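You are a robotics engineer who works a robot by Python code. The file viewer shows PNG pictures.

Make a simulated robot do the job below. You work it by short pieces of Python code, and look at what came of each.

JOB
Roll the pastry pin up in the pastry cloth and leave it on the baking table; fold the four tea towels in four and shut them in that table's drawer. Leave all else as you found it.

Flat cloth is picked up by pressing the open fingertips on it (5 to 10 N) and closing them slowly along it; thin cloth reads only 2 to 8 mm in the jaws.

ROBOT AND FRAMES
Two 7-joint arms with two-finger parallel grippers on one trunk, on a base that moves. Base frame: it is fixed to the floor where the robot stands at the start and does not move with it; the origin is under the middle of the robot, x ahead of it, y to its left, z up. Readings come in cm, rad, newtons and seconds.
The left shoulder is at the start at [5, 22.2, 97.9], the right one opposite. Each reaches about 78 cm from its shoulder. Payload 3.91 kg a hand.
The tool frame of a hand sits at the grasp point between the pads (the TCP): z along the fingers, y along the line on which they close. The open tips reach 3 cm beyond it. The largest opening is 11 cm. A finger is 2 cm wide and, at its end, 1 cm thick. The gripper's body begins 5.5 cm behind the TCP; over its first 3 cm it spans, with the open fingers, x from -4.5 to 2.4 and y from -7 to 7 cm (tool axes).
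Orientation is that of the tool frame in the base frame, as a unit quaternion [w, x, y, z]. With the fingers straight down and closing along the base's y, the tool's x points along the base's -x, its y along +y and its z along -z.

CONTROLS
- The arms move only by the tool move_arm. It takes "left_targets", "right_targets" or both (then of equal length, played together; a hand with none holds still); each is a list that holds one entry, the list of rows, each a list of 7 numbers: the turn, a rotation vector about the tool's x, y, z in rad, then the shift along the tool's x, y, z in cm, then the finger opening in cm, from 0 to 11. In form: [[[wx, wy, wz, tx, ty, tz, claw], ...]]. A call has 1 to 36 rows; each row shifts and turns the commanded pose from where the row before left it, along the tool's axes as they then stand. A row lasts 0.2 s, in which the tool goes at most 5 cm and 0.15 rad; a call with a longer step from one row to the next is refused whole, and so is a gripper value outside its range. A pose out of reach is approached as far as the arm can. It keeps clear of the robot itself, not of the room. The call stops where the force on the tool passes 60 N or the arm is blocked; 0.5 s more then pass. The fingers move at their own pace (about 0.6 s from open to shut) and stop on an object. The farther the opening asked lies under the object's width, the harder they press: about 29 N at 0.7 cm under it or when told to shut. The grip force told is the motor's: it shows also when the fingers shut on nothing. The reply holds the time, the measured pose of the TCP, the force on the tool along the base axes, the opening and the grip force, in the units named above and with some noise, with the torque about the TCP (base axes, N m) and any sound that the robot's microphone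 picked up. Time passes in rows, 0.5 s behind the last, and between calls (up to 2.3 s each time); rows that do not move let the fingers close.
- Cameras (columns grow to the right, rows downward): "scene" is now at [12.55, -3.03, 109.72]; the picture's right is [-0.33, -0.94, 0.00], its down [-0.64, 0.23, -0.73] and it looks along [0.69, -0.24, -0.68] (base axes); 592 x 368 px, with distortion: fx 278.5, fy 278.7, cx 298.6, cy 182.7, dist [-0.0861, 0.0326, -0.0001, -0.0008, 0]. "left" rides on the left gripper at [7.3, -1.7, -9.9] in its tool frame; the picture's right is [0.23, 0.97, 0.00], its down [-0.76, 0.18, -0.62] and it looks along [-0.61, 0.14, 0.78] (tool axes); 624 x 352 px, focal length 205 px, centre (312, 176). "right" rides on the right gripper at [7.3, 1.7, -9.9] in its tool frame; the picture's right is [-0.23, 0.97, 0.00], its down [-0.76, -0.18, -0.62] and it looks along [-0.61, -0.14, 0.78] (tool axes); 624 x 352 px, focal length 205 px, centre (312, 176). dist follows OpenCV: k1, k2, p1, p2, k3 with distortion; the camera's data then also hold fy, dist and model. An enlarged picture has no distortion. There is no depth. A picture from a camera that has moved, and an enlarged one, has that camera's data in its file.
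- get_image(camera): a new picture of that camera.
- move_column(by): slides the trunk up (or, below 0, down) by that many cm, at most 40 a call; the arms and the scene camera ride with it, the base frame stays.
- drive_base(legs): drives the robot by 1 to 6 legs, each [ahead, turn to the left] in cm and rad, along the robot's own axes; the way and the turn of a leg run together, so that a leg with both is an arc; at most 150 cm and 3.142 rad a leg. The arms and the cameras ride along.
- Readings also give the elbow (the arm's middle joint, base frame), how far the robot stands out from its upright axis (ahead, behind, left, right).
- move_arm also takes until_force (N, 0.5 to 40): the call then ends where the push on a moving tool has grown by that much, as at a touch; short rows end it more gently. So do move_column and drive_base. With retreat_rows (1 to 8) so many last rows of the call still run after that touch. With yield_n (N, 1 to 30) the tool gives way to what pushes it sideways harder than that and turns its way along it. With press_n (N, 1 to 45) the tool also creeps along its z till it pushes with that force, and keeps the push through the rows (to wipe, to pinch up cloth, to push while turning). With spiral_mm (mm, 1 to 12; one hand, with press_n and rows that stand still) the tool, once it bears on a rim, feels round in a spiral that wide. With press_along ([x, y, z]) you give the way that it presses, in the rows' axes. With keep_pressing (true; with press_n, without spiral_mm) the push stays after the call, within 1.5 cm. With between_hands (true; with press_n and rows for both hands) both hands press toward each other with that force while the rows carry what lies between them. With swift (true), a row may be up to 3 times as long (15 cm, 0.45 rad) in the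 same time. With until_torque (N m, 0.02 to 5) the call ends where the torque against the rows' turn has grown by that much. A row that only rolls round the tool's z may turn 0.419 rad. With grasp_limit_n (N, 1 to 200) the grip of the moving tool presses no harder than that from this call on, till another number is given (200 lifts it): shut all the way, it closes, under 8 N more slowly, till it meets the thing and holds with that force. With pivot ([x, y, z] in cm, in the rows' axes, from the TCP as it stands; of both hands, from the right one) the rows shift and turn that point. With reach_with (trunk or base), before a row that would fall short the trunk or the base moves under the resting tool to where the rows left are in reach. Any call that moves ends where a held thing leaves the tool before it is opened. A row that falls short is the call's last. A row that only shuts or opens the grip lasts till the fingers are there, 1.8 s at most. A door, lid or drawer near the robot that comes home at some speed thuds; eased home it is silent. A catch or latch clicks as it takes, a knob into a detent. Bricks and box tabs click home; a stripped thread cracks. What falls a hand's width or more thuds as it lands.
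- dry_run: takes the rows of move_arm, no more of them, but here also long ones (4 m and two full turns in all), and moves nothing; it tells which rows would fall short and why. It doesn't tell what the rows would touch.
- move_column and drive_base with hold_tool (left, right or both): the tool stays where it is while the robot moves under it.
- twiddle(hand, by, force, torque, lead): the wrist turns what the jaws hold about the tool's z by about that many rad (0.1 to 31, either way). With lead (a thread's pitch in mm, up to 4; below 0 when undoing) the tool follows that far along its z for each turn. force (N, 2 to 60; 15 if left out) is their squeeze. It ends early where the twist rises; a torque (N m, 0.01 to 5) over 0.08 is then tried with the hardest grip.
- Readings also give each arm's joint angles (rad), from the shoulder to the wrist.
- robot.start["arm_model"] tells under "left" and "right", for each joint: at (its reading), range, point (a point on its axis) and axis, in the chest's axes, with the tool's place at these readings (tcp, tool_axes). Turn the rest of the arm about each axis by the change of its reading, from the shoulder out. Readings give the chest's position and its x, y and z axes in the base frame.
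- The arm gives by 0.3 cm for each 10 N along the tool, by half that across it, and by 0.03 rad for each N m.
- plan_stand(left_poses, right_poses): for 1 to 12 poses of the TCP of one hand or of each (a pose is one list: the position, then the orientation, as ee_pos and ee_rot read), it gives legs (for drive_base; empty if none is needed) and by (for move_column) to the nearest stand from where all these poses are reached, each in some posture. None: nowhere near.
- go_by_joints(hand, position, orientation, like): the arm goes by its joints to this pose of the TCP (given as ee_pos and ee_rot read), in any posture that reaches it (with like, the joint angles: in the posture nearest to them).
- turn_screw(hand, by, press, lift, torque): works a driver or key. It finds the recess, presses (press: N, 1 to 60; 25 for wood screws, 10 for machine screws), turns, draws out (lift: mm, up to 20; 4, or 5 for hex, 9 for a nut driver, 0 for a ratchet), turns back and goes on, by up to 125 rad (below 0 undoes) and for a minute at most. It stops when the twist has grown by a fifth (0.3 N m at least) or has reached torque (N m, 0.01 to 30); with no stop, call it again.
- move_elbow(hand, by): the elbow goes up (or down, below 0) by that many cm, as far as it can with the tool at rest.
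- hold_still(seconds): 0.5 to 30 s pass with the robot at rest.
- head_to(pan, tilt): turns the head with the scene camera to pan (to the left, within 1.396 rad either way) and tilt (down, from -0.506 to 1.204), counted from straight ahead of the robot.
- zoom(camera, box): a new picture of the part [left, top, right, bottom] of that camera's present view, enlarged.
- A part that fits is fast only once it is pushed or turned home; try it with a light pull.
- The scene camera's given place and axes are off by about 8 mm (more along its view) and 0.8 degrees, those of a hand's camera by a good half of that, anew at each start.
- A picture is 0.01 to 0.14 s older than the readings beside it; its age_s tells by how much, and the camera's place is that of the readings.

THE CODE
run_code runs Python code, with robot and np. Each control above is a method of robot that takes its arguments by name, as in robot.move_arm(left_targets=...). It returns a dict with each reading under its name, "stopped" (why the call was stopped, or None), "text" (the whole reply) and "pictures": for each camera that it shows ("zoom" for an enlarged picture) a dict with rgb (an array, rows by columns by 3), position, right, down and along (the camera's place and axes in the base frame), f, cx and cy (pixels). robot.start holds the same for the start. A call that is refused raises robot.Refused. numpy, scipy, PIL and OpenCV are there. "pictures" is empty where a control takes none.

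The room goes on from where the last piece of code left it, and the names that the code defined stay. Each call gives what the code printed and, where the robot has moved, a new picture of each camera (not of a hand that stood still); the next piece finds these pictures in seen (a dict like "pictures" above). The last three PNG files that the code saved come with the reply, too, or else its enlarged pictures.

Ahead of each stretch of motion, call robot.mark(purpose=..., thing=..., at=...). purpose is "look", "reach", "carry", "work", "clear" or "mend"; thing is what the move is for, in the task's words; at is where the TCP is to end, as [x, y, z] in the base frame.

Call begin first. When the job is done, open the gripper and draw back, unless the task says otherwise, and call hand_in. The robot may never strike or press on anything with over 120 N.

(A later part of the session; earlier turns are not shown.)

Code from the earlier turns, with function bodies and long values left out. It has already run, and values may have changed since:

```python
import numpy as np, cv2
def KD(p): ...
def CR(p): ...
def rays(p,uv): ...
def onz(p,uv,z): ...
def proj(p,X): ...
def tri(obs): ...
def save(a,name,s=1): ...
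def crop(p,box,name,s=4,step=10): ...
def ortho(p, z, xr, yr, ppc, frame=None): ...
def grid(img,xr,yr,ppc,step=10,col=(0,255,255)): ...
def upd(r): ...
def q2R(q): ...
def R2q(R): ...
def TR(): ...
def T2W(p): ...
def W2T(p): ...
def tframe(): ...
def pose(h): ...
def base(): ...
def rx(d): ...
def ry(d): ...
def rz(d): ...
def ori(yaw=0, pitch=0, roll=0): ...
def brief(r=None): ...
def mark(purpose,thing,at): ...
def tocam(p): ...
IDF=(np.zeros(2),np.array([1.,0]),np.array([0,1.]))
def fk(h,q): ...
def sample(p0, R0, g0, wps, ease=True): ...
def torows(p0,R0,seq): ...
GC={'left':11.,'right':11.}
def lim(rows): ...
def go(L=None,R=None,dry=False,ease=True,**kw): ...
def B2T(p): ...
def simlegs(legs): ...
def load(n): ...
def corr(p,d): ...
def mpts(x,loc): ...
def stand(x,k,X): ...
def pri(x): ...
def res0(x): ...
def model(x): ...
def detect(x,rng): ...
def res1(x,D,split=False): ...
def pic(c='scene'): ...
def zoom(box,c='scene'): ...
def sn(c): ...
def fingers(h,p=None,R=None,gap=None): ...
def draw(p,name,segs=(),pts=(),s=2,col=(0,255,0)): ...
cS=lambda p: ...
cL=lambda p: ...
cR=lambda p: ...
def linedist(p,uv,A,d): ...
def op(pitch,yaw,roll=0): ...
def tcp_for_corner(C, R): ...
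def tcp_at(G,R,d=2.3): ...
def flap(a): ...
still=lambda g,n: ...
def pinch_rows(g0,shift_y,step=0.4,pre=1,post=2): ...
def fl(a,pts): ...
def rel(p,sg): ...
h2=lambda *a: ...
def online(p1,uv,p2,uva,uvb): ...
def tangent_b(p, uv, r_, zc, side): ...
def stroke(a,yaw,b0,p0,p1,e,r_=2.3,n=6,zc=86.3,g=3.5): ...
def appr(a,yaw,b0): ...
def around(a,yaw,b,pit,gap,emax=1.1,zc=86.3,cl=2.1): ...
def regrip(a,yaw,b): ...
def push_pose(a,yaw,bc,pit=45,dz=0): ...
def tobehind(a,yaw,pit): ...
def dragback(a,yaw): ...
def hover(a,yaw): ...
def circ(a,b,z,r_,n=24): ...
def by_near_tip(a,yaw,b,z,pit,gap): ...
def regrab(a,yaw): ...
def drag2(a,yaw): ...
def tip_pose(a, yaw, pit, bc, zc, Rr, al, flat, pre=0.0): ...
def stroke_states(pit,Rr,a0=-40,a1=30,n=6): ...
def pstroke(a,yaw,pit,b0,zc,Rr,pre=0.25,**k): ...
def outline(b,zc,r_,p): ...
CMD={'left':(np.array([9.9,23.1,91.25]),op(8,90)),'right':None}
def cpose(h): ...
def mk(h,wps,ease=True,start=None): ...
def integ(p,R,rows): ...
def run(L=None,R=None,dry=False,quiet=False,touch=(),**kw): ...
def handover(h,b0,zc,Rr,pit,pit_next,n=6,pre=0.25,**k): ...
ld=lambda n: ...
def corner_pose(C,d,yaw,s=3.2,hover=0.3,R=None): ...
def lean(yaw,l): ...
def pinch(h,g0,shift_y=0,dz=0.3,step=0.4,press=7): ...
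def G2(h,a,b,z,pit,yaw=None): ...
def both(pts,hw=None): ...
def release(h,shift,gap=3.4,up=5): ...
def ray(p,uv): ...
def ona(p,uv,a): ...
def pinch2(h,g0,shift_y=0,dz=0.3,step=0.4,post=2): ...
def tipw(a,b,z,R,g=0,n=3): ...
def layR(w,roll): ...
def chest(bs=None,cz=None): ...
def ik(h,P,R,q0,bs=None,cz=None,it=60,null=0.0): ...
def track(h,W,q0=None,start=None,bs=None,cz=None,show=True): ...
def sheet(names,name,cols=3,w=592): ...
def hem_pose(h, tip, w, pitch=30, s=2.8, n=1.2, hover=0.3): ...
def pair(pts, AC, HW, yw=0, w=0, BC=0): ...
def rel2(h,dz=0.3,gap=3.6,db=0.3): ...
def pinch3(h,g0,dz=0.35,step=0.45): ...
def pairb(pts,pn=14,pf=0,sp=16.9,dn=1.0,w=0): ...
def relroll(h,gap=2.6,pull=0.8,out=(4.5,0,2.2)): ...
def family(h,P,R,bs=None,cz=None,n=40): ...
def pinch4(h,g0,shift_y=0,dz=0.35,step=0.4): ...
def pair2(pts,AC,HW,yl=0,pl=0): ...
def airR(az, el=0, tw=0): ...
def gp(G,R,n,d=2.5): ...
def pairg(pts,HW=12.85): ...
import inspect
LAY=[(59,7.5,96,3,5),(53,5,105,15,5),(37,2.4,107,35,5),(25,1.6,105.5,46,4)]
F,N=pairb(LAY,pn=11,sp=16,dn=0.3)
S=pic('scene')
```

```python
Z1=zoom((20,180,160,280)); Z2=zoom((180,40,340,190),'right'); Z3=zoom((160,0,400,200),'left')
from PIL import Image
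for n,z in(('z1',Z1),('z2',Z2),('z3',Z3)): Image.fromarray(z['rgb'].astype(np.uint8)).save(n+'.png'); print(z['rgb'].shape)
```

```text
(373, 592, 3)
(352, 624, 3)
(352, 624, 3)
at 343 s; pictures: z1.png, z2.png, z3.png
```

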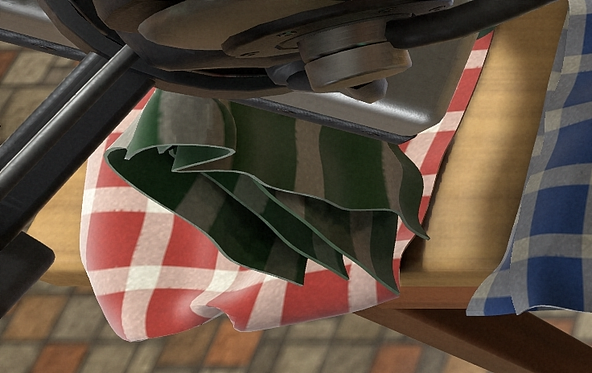

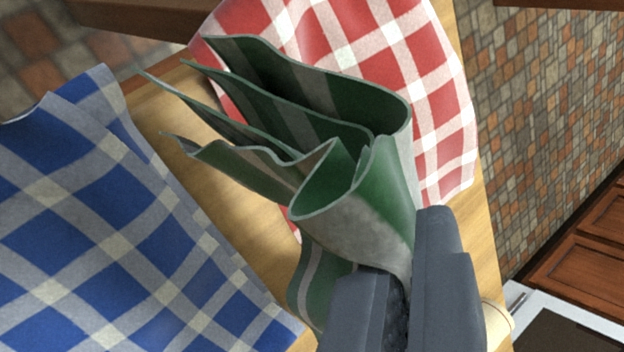

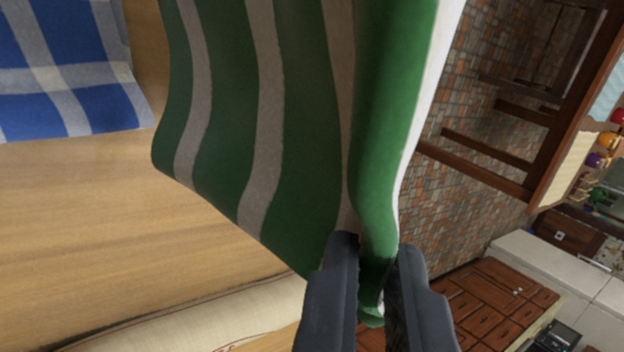

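```python
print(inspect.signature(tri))
for n,u1,u2 in [('outerL',(303,285),(203,37)),('innerL',(348,279),(180,61)),('innerR',(397,294),(138,71)),('outerR',(430,238),(160,133))]:
    try: print(n,tri([(Z1,u1),(Z2,u2)]))
    except Exception as e:
        print(n,tri(Z1,u1,Z2,u2))
```

```text
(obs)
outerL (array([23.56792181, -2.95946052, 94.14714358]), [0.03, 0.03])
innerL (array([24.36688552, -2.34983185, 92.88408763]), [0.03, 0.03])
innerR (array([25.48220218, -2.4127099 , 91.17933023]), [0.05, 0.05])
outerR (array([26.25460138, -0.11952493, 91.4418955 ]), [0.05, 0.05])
at 343 s; pictures: none, as the robot has not moved
```

```python
LAY2=[(25.8,1.8,100.2,46,2),(32,1.8,94,44,3),(37.2,1.8,89.8,42,3),(39.0,1.8,88.4,41,2)]
F,N=pairb(LAY2,pn=7,sp=16,dn=0.3)
r=go(F,N,dry=True)
if 'every row is in reach' in r['text']:
    mark('carry','green tea towel',F[-1][0])
    r=go(F,N)
    S=pic('scene'); draw(S,'s1.png',[],[])
```

```text
[(10, 3.17, 0.013), (10, 3.19, 0.033)]
every row is in reach
stopped=None left joints allow a turn about the tool's z of: [1.222, -4.887] | right joints allow a turn about the tool's z of: [2.793, -2.793] | stops so far: 1, the hardest at 64 N
l p=[41.1, 17.9, 90.6] z=[-0.65, 0.0, -0.76] y=[-0.76, -0.0, 0.65] gap=1.19 gf=28.5 F=[-1.1, 0.1, 1.7] q=[1.56, 0.1, -2.22, 1.44, -1.65, 1.62, -1.76] el=[32.0, 10.0, 122.0]
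r p=[40.7, 1.5, 90.4] z=[-0.65, 0.12, -0.75] y=[-0.75, -0.0, 0.66] gap=0.40 gf=28.8 F=[-0.4, -0.7, -0.8] q=[1.1, 0.18, -1.86, 1.96, -2.6, 0.83, -1.0] el=[81.0, 6.0, 110.0]
base=[55.295, -25.098, -0.001] chestz=123.6 t=345.9 out=[47.0, 29.0, 30.0, 32.0]
at 346 s; pictures: scene, right, left, s1.png
```

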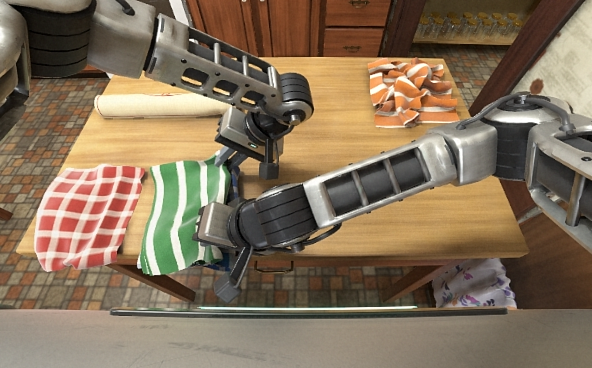

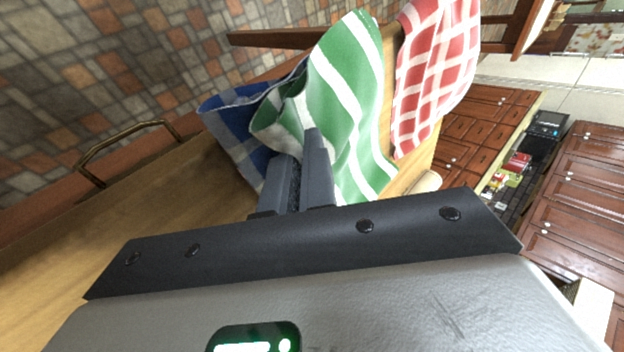

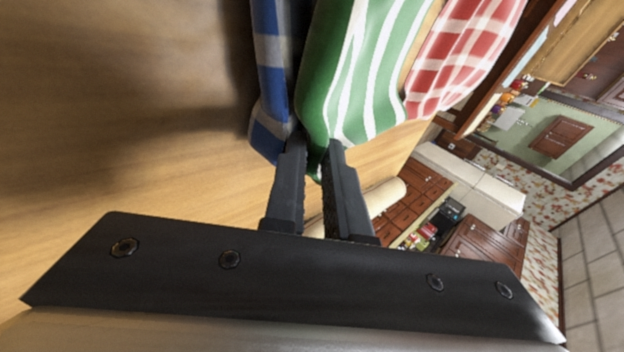

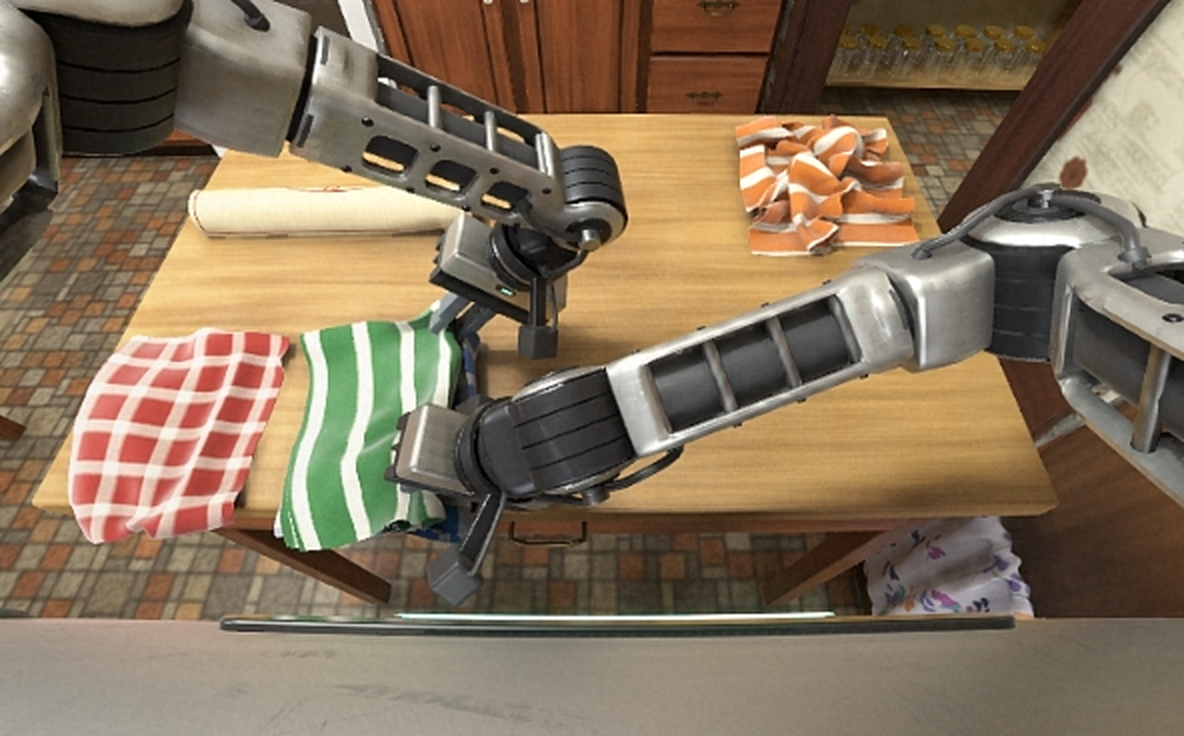

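```python
Zo=zoom((355,50,475,135)); Image.fromarray(Zo['rgb'].astype(np.uint8)).resize((Zo['rgb'].shape[1]*2,Zo['rgb'].shape[0]*2),Image.LANCZOS).save('z1.png')
Zo2=zoom((365,95,465,135))
save(grid(ortho(Zo,84.2,(66,102),(26,62),25,IDF),(66,102),(26,62),25,2),'o1.png')
```

```text
at 346 s; pictures: z1.png, o1.png
```

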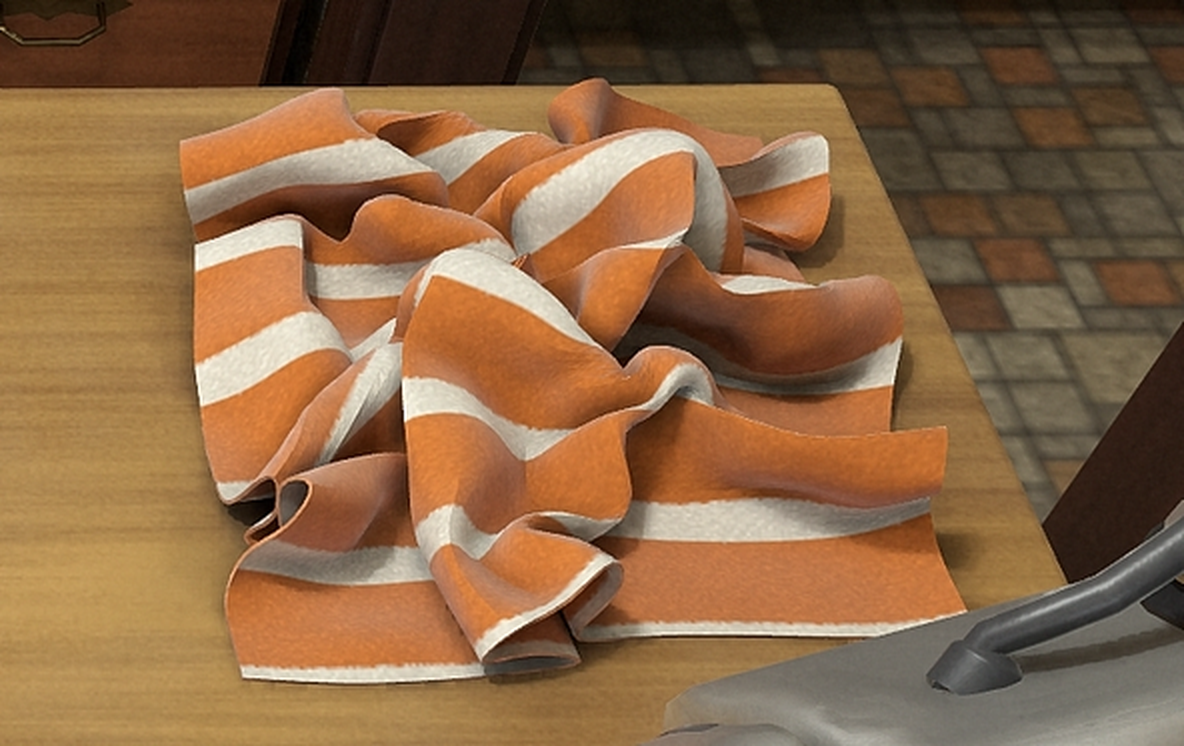

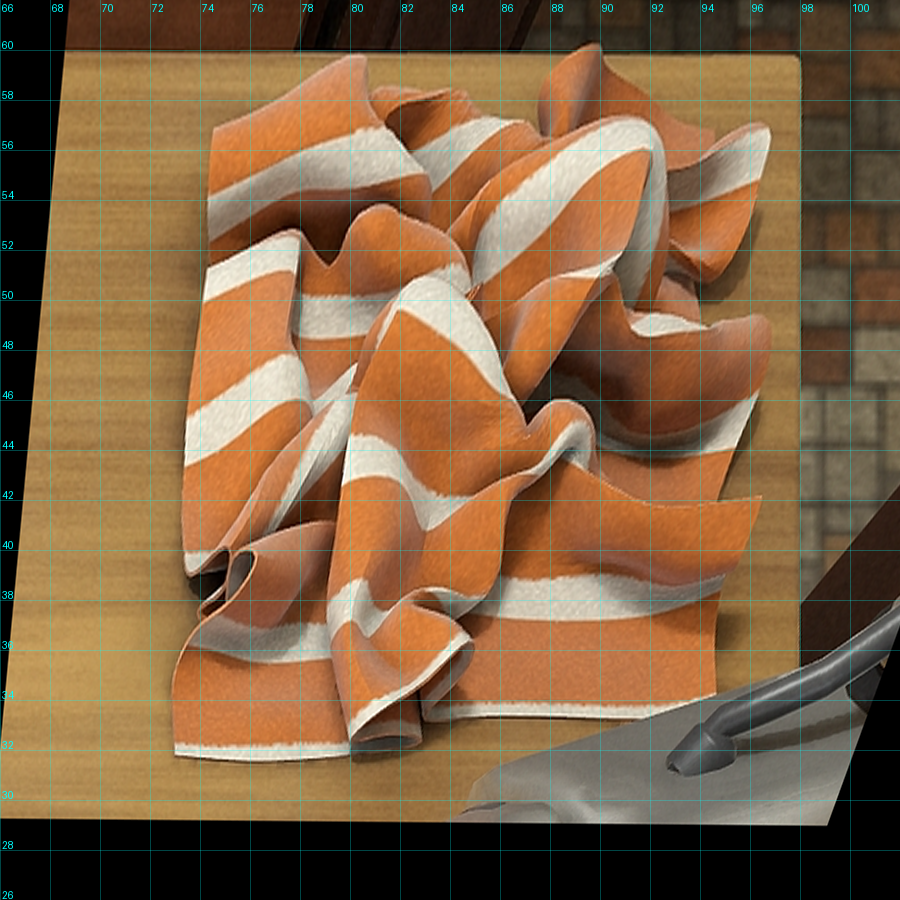

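```python
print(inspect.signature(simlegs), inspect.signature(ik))
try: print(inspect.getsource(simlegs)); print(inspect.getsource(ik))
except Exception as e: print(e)
legs=[[4.5,-0.35]]
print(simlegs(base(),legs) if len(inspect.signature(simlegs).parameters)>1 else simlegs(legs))
```

```text
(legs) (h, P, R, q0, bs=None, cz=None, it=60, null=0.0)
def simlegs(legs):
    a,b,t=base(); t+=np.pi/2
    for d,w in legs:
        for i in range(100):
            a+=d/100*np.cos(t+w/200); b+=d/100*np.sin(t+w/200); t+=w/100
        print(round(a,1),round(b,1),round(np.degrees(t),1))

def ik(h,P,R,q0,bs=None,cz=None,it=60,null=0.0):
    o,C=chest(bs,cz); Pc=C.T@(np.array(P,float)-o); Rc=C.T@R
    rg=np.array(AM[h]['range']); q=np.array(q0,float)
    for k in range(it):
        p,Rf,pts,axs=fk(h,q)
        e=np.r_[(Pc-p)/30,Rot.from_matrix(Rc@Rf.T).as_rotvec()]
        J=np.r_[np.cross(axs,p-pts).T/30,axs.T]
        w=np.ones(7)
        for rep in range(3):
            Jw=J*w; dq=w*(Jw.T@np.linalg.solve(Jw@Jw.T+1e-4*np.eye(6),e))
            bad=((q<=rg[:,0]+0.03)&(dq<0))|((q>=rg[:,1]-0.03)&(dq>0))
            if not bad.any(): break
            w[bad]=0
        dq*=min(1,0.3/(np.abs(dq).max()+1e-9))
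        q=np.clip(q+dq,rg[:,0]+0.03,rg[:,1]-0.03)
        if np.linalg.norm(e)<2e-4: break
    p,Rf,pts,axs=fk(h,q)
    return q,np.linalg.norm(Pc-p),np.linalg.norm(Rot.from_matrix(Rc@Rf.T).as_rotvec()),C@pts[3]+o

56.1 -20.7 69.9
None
at 346 s; pictures: none, as the robot has not moved
```

```python
b0=base(); b1=np.array([56.1,-20.7,-0.35])
def pre(P,R,b0=b0,b1=b1):
    Q=rz(np.degrees(b0[2]-b1[2])); return np.array([b0[0],b0[1],0])+Q@(np.array(P)-[b1[0],b1[1],0]),Q@R
PL,RL=hem_pose('left',(73.0,31.75),0); PR,RR=hem_pose('right',(94.6,33.2),0)
print(PL,PR)
HL,HRL=pre(PL+[-0.5,-3.5,7],RL); HR,HRR=pre(PR+[0.8,-3.5,7.5],RR)
print(HL,HR)
WL=relroll('left'); WR=relroll('right')
WL+= [(np.array([50,19,96.]),rz(5)@op(10,0,25),3.2,4),(np.array([54,22,96.]),rz(13)@op(22,0,10),3.2,4),(HL,HRL,3.2,4)]
WR+= [(np.array([55,4,96.]),rz(5)@op(14,0,25),3.2,4),(np.array([69,14,97.]),rz(13)@op(24,0,10),3.2,4),(HR,HRR,3.2,5)]
WL[-1]=(HL,HRL,3.2,5)
r=go(WL,WR,dry=True)
qL,_=track('left',WL); qR,_=track('right',WR)
print('after turn')
track('left',[(PL,RL,0,4)],qL,(PL+[-0.5,-3.5,7],RL),b1); track('right',[(PR,RR,0,4)],qR,(PR+[0.8,-3.5,7.5],RR),b1)
```

```text
[75.8        32.3160254  87.49807621] [91.8        33.7660254  87.49807621]
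[56.39400435 27.99860676 94.49807621] [72.15375405 35.28028166 94.99807621]
[(19, 2.05, 0.108), (19, 5.21, 0.112)]
every row is in reach
1 [ 1.56  0.08 -2.21  1.42 -1.65  1.63 -1.78] 0.0 0.0 [ 32.  10. 122.]
3 [ 1.58  0.11 -2.21  1.45 -1.65  1.63 -1.78] 0.0 0.0 [ 31.  10. 123.]
6 [ 1.59  0.   -2.15  1.37 -1.58  1.7  -1.78] 0.0 0.0 [ 35.  10. 123.]
10 [ 1.66  0.06 -2.04  1.49 -1.63  1.54 -1.58] 0.0 0.0 [ 33.  10. 125.]
14 [ 1.66  0.06 -2.02  1.52 -1.82  1.36 -1.34] 0.0 0.0 [ 33.  10. 125.]
19 [ 1.59 -0.01 -2.05  1.31 -1.98  1.21 -1.28] 0.0 0.0 [ 35.  10. 123.]
1 [ 1.11  0.2  -1.86  1.97 -2.6   0.82 -1.  ] 0.0 0.0 [ 81.   6. 110.]
3 [ 1.12  0.17 -1.85  1.96 -2.58  0.83 -1.  ] 0.0 0.0 [ 81.   7. 110.]
6 [ 1.18  0.32 -1.85  2.13 -2.55  0.84 -1.01] 0.0 0.0 [ 85.   6. 112.]
10 [ 1.49  0.51 -1.95  2.32 -2.3   0.95 -1.25] 0.0 0.0 [ 90.   7. 121.]
14 [ 1.75  0.87 -2.15  2.24 -2.17  0.85 -1.8 ] 0.0 0.0 [ 99.   0. 126.]
19 [ 1.66  0.54 -2.15  1.37 -1.72  0.61 -2.5 ] 0.0 0.0 [ 91.   6. 125.]
after turn
4 [ 1.41 -0.09 -2.1   0.99 -2.02  1.06 -1.4 ] 0.0 0.0 [ 51.  17. 118.]
4 [ 1.44  0.36 -2.11  1.01 -1.62  0.52 -2.67] 0.0 0.0 [ 97.  -0. 119.]
at 346 s; pictures: scene
```

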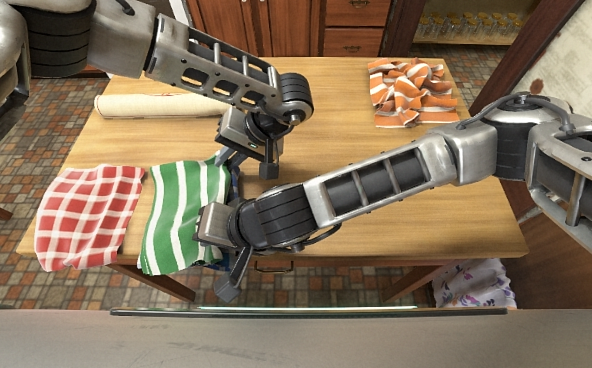

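```python
WL=relroll('left')+[(np.array([50,19,96.]),rz(5)@op(10,0,25),3.2,4),(np.array([54,22,96.]),rz(13)@op(22,0,10),3.2,5),(HL,HRL,3.2,7)]
WR=relroll('right')+[(np.array([55,4,96.]),rz(5)@op(14,0,25),3.2,4),(np.array([67,14,97.]),rz(13)@op(24,0,10),3.2,5),(HR,HRR,3.2,7)]
print(lim(mk('left',WL)),lim(mk('right',WR)))
mark('clear','green tea towel',HL)
r=go(WL,WR)
S=pic('scene'); draw(S,'s1.png',[],[])
```

```text
(22, 2.05, 0.108) (22, 3.78, 0.113)
stopped=None left joints allow a turn about the tool's z of: [1.745, -4.712] | right joints allow a turn about the tool's z of: [5.76, -0.524] | stops so far: 1, the hardest at 64 N
l p=[56.3, 28.1, 94.5] z=[-0.17, 0.47, -0.86] y=[-0.94, -0.34, 0.0] gap=3.19 gf=0.0 F=[-1.5, -1.8, 1.8] q=[1.6, -0.02, -2.06, 1.32, -1.97, 1.21, -1.26] el=[35.0, 10.0, 124.0]
r p=[72.1, 35.3, 95.0] z=[-0.18, 0.47, -0.87] y=[-0.94, -0.34, 0.01] gap=3.23 gf=0.1 F=[0.6, -3.6, -0.6] q=[1.65, 0.56, -2.12, 1.38, -1.73, 0.63, -2.5] el=[92.0, 6.0, 124.0]
base=[55.295, -25.098, -0.001] chestz=123.6 t=350.9 out=[63.0, 29.0, 29.0, 44.0]
at 351 s; pictures: scene, right, left, s1.png
```

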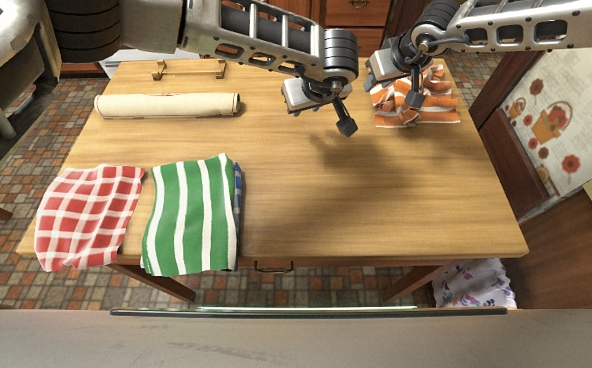

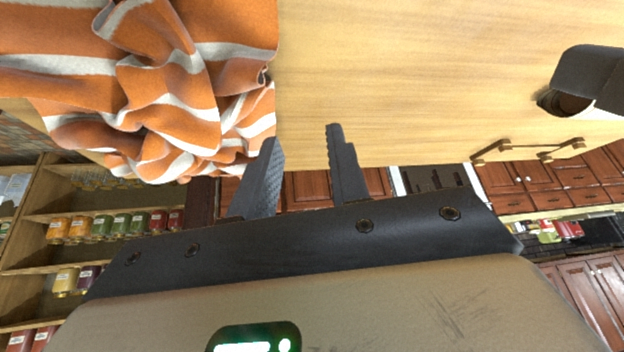

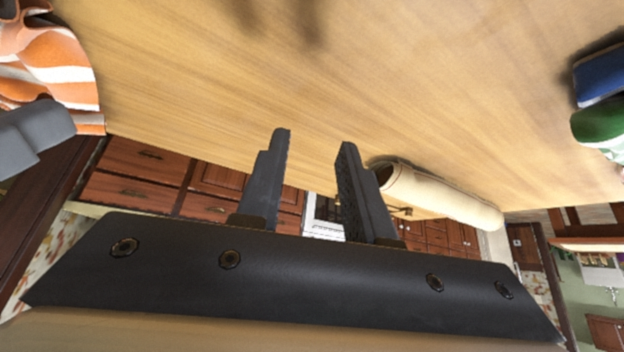

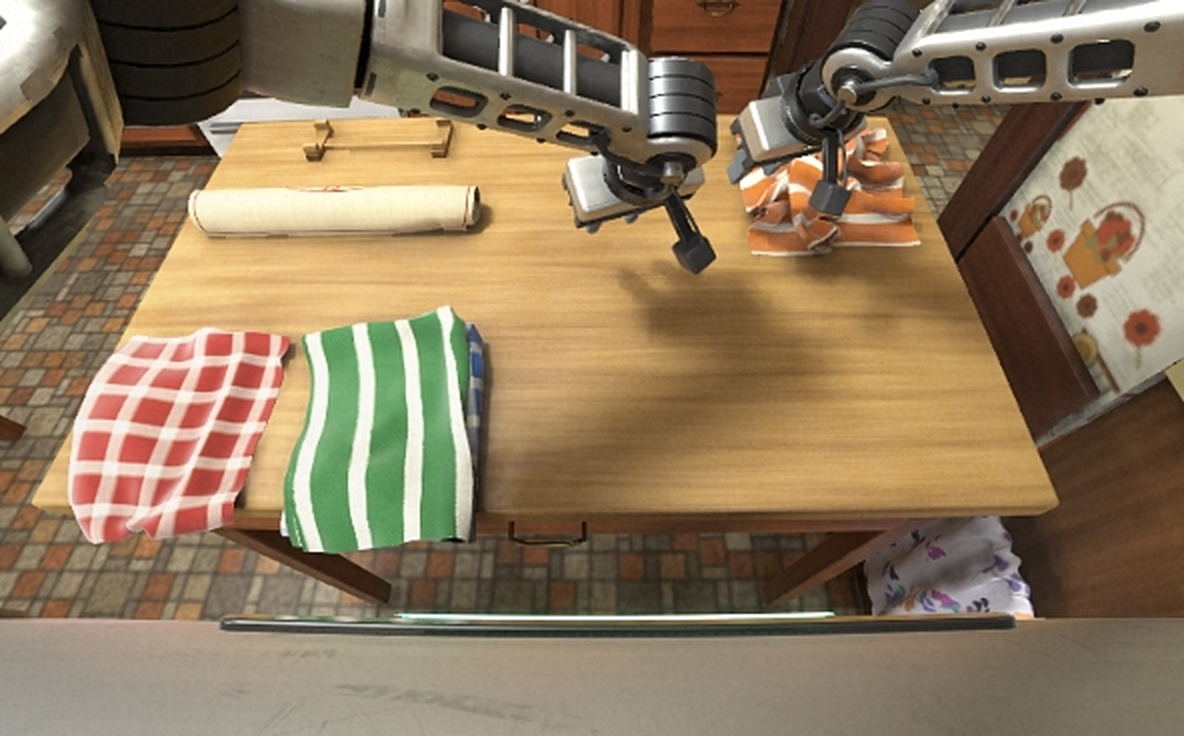

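```python
Zo=zoom((365,95,470,140))
save(grid(ortho(Zo,84.2,(68,100),(28,42),30,IDF),(68,100),(28,42),30,1),'o1.png')
mark('reach','orange tea towel',PL+[-0.5,-3.5,7])
r=upd(robot.drive_base(legs=[[4.5,-0.35]])); brief(r)
CMD['left']=None; CMD['right']=None
S=pic('scene'); draw(S,'s1.png',[],[])
```

```text
stopped=None stops so far: 1, the hardest at 64 N
l p=[75.1, 28.8, 94.5] z=[-0.0, 0.5, -0.87] y=[-1.0, -0.0, 0.0] gap=3.19 gf=0.1 F=[-1.5, -0.4, 2.3] q=[1.6, -0.02, -2.06, 1.32, -1.97, 1.21, -1.27] el=[49.0, 19.0, 124.0]
r p=[92.4, 30.1, 95.0] z=[0.0, 0.5, -0.87] y=[-1.0, 0.0, -0.0] gap=3.23 gf=0.0 F=[0.4, -2.4, -0.6] q=[1.65, 0.56, -2.12, 1.38, -1.74, 0.63, -2.5] el=[101.0, -4.0, 124.0]
base=[55.78, -19.96, -0.351] chestz=123.6 t=352.4 out=[63.0, 29.0, 29.0, 44.0]
at 352 s; pictures: scene, right, left, o1.png, s1.png
```

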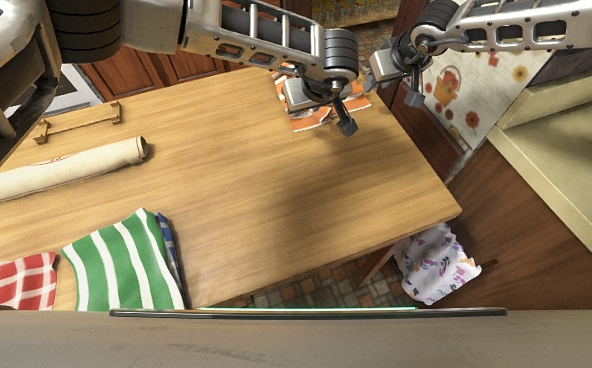

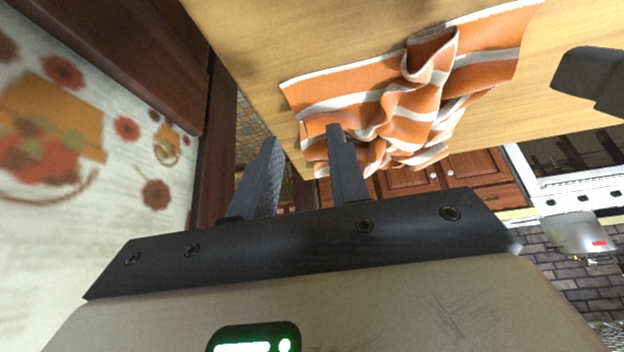

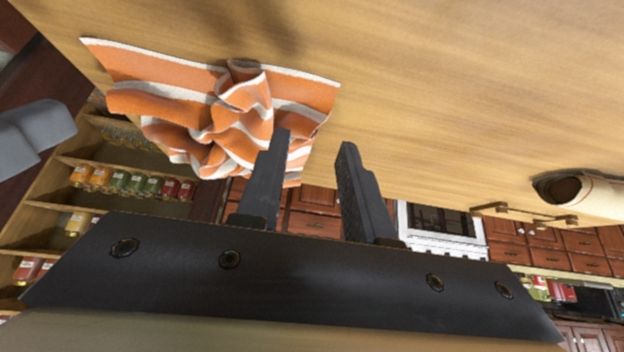

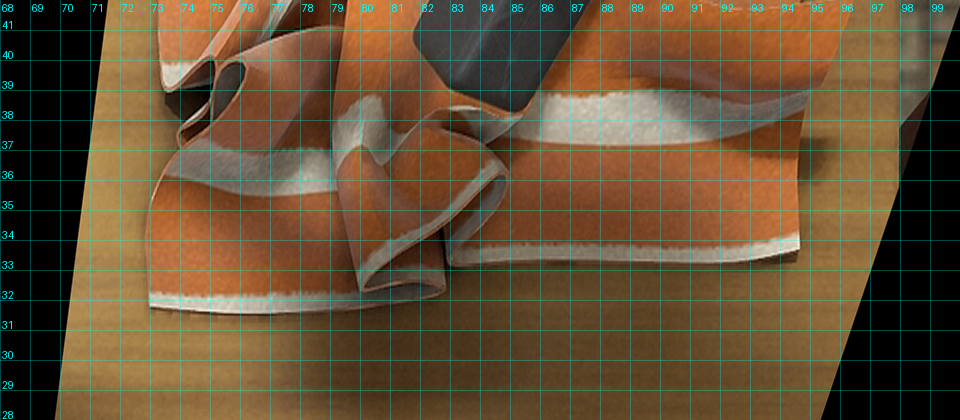

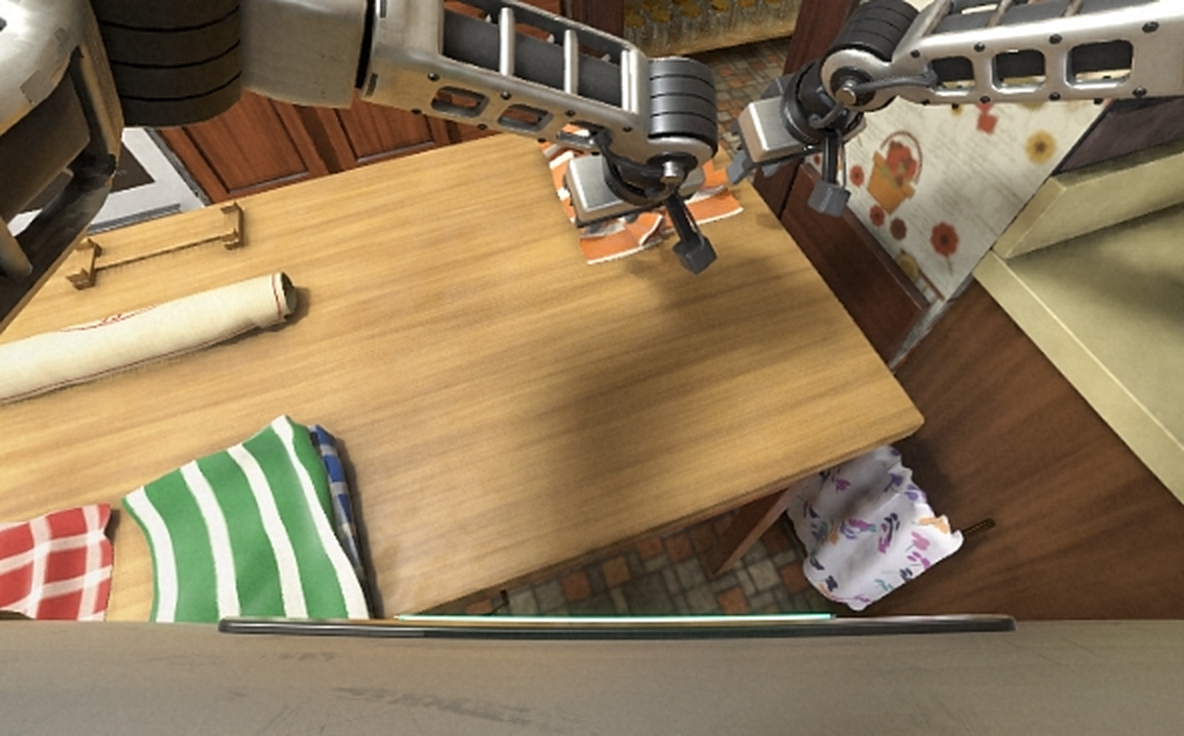

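```python
A=pic('left'); B=pic('right')
print('NL',tri([(A,(341,84)),(B,(545,0))]),onz(A,(341,84),84.2))
print('NR',tri([(A,(79,38)),(B,(279,83))]),onz(B,(279,83),84.4))
for u in [(300,71),(270,65)]: print(onz(A,u,84.15))
for u in [(310,73),(350,63)]: print(onz(B,u,84.15))
save(grid(ortho(A,84.2,(68,100),(28,42),30,IDF),(68,100),(28,42),30,1),'o1.png')
save(grid(ortho(B,84.2,(68,100),(28,42),30,IDF),(68,100),(28,42),30,1),'o2.png')
```

```text
NL (array([72.92874985, 32.16152443, 83.9601464 ]), [0.12, 0.12]) [73.02225432 31.7833214  84.2       ]
NR (array([94.34204866, 33.34414213, 84.35885693]), [0.11, 0.11]) [94.32629664 33.1672593  84.4       ]
[76.72597429 31.55194515 84.15      ]
[79.24150582 31.70387104 84.15      ]
[91.31194108 33.17697357 84.15      ]
[87.63062903 33.21946697 84.15      ]
at 352 s; pictures: o1.png, o2.png
```

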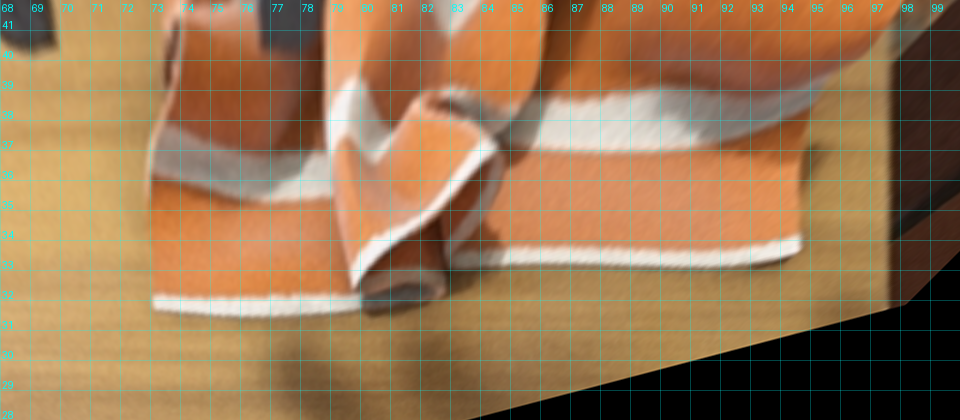

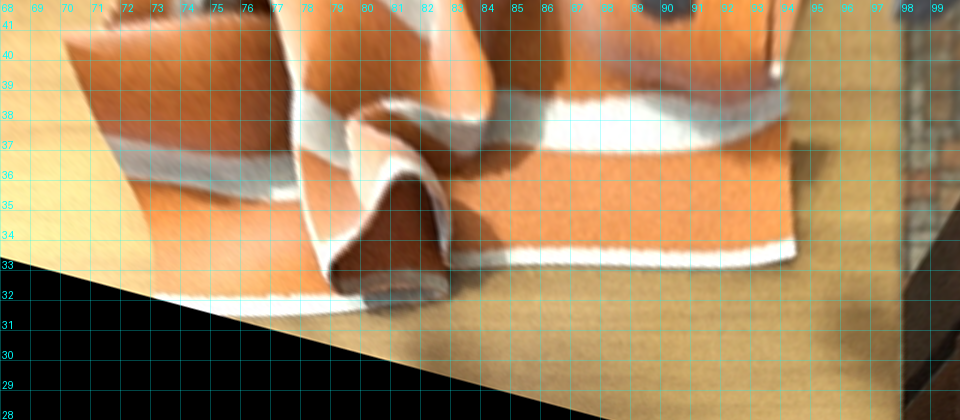

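```python
PL,RL=hem_pose('left',(73.0,31.65),0); PR,RR=hem_pose('right',(94.4,33.15),0)
WL=[(PL+[0,-0.6,2.0],RL,3.2,3),(PL,RL,3.2,2)]; WR=[(PR+[0,-0.6,2.0],RR,3.2,3),(PR,RR,3.2,2)]
r=go(WL,WR,dry=True)
if 'every row is in reach' in r['text']:
    mark('reach','orange tea towel',PL)
    r=go(WL,WR)
    ra,dn=pinch3('left',3.2); rb,dn2=pinch3('right',3.2); print(dn,dn2)
    if r['stopped'] is None:
        r=run(ra,rb,press_n=7,press_along=dn)
```

```text
[(5, 2.3, 0.001), (5, 2.52, 0.002)]
every row is in reach
stopped=None left joints allow a turn about the tool's z of: [1.571, -4.712] | right joints allow a turn about the tool's z of: [5.76, -0.349] | stops so far: 1, the hardest at 64 N
l p=[75.8, 32.2, 87.5] z=[-0.0, 0.5, -0.87] y=[-1.0, -0.0, 0.0] gap=3.19 gf=0.0 F=[-0.5, 0.8, 2.2] q=[1.42, -0.11, -2.11, 0.98, -2.01, 1.06, -1.4] el=[51.0, 17.0, 118.0]
r p=[91.7, 33.7, 87.5] z=[-0.0, 0.5, -0.87] y=[-1.0, 0.0, 0.0] gap=3.23 gf=0.0 F=[0.8, -1.0, 0.5] q=[1.42, 0.37, -2.07, 1.02, -1.66, 0.54, -2.66] el=[97.0, -0.0, 118.0]
base=[55.786, -19.947, -0.351] chestz=123.6 t=353.9 out=[66.0, 29.0, 29.0, 39.0]
[0.5015270512655069, -0.0010583820759293705, 0.8651413160150816] [0.49650229346327956, -0.00034006869387617766, 0.8680353431393142]
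stopped=None left joints allow a turn about the tool's z of: [1.571, -4.712] | right joints allow a turn about the tool's z of: [5.76, -0.349] | stops so far: 1, the hardest at 64 N
l p=[75.9, 32.2, 87.2] z=[0.0, 0.51, -0.86] y=[-1.0, 0.0, -0.0] gap=0.15 gf=22.3 F=[-0.7, 0.4, 6.7] q=[1.41, -0.11, -2.12, 0.98, -2.02, 1.06, -1.39] el=[51.0, 17.0, 118.0]
r p=[91.6, 33.8, 87.3] z=[0.0, 0.51, -0.86] y=[-1.0, 0.0, 0.0] gap=0.81 gf=29.3 F=[1.7, -1.8, 6.3] q=[1.41, 0.36, -2.07, 1.0, -1.66, 0.53, -2.66] el=[96.0, -0.0, 118.0]
base=[55.786, -19.947, -0.351] chestz=123.6 t=356.3 out=[66.0, 29.0, 29.0, 39.0]
at 356 s; pictures: scene, right, left
```

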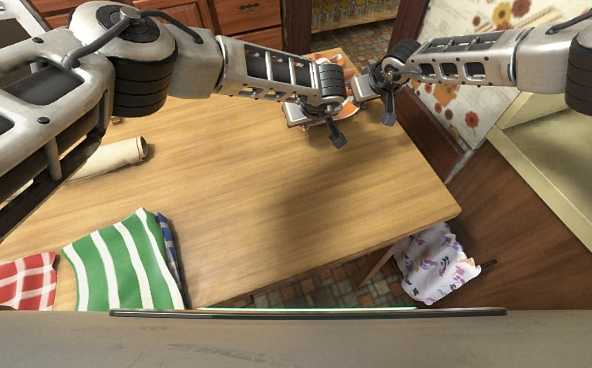

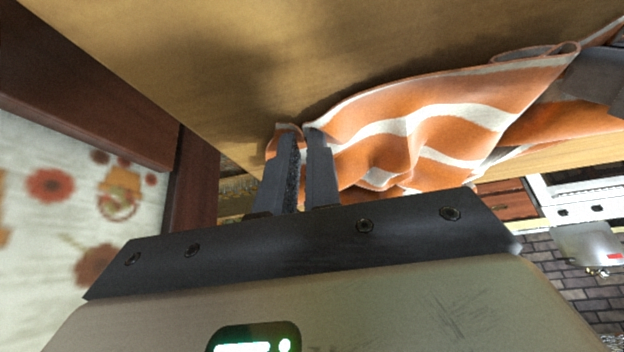

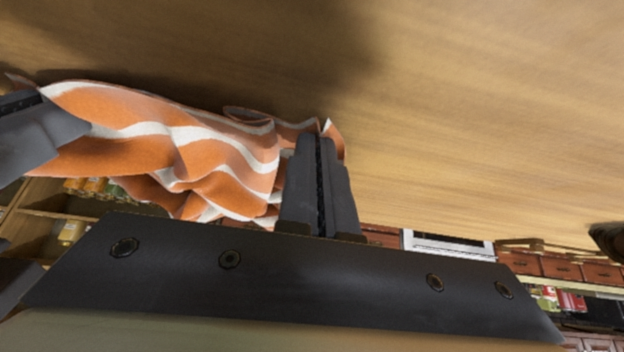

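```python
Z2=zoom((250,95,370,175),'right'); Z3=zoom((260,90,380,170),'left'); Z1=zoom((270,60,410,150))
for n,z in(('z1',Z1),('z2',Z2),('z3',Z3)): Image.fromarray(z['rgb'].astype(np.uint8)).resize((z['rgb'].shape[1]*3//2,z['rgb'].shape[0]*3//2),Image.LANCZOS).save(n+'.png')
r=robot.dry_run(left_targets=[still(0,1)]); print({k:v for k,v in r.items() if k not in('pictures',)})
```

```text
{'stopped': None, 'text': 'every row is in reach', 'every row is in reach': ''}
at 356 s; pictures: scene, z1.png, z2.png, z3.png
```

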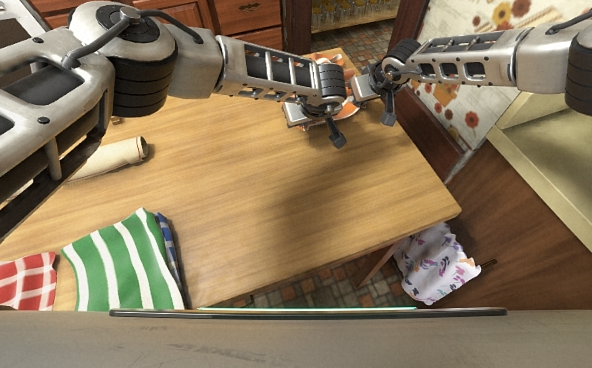

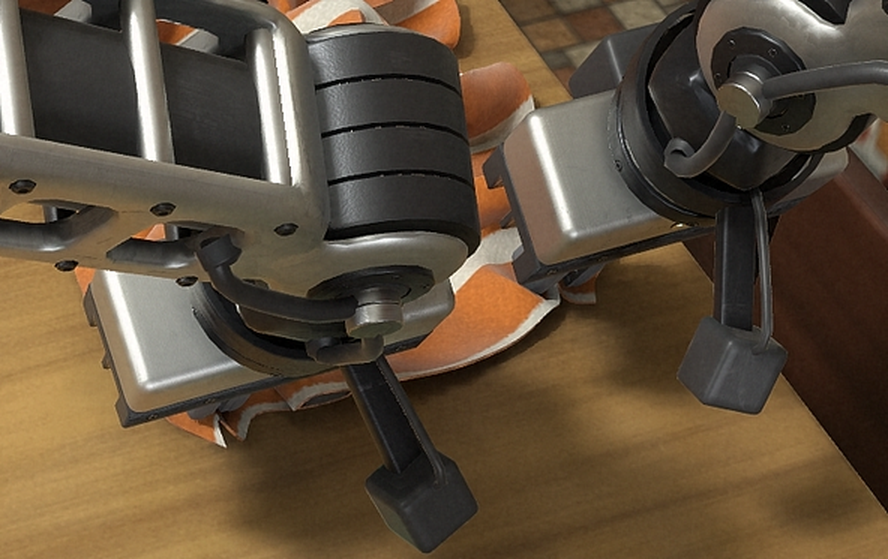

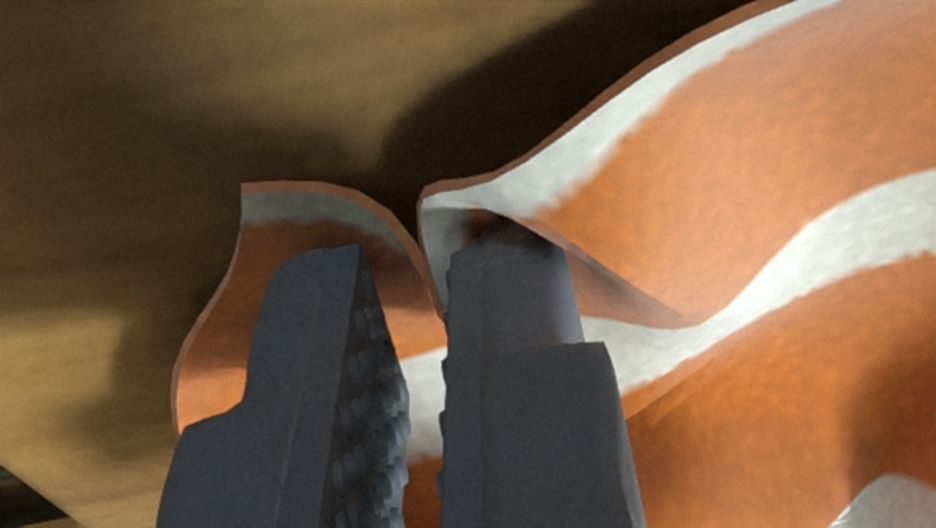

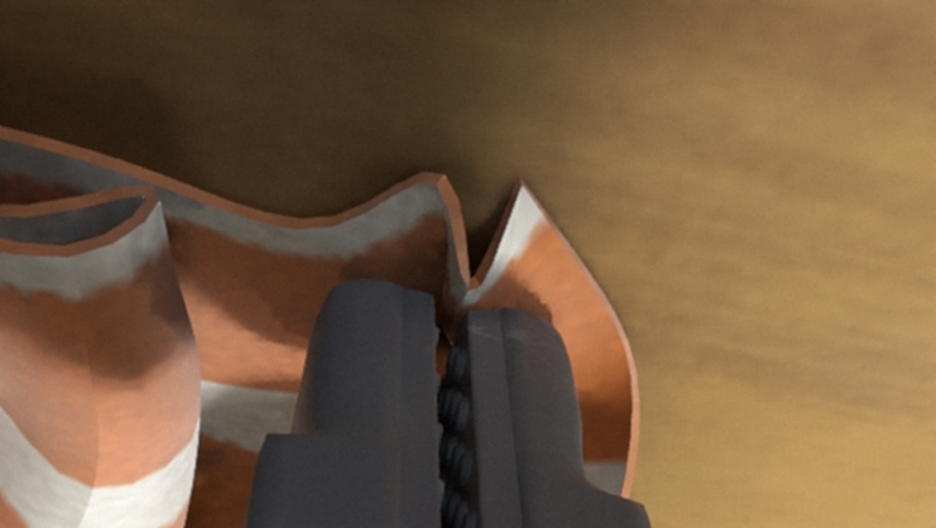

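```python
L,Rr=pair([(33.3,88.5,30,3,8.4,83.4),(31,96,30,4,10.4,81.8)],0,0)
r=go(L,Rr,dry=True)
if 'every row is in reach' in r['text']:
    mark('work','orange tea towel',L[-1][0])
    r=go(L,Rr)
```

```text
[(7, 2.61, 0.003), (7, 2.36, 0.004)]
every row is in reach
stopped=None left joints allow a turn about the tool's z of: [1.745, -4.887] | right joints allow a turn about the tool's z of: [5.585, -0.524] | stops so far: 1, the hardest at 64 N
l p=[71.4, 29.7, 98.2] z=[-0.0, 0.49, -0.87] y=[-1.0, 0.0, 0.0] gap=0.15 gf=21.4 F=[-0.3, 0.5, 1.4] q=[1.7, 0.12, -2.04, 1.49, -1.94, 1.24, -1.28] el=[45.0, 20.0, 126.0]
r p=[92.2, 29.6, 97.9] z=[-0.01, 0.49, -0.87] y=[-1.0, -0.0, 0.0] gap=0.22 gf=12.3 F=[-0.6, -0.7, -1.2] q=[1.69, 0.6, -2.07, 1.44, -1.72, 0.7, -2.52] el=[102.0, -5.0, 126.0]
base=[55.786, -19.947, -0.351] chestz=123.6 t=358.2 out=[62.0, 29.0, 31.0, 45.0]
at 358 s; pictures: scene, right, left
```

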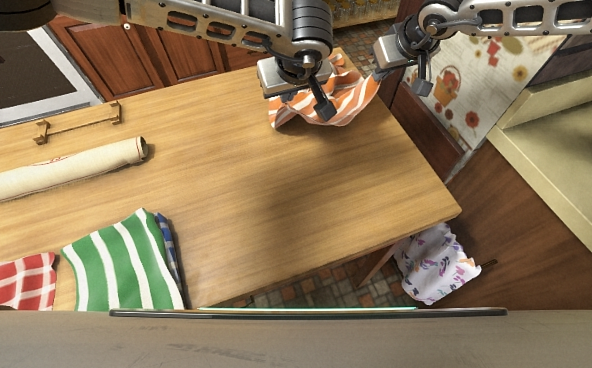

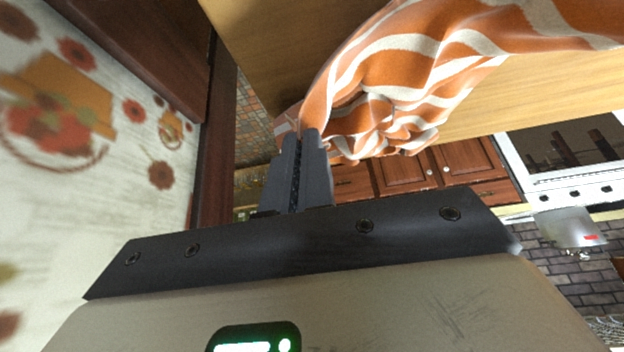

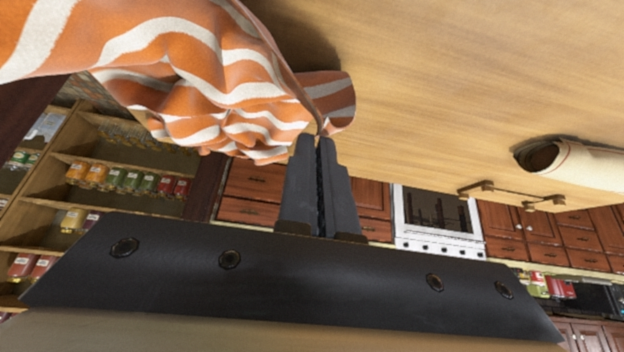

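```python
Z2=zoom((250,85,370,165),'right'); Z3=zoom((260,80,380,160),'left'); Z1=zoom((250,40,410,140))
for n,z in(('z1',Z1),('z2',Z2),('z3',Z3)): Image.fromarray(z['rgb'].astype(np.uint8)).resize((z['rgb'].shape[1]*3//2,z['rgb'].shape[0]*3//2),Image.LANCZOS).save(n+'.png')
g=robot.get_image(camera='left'); print(g['text'][:1500])
```

```text
taken
at 359 s; pictures: z1.png, z2.png, z3.png
```

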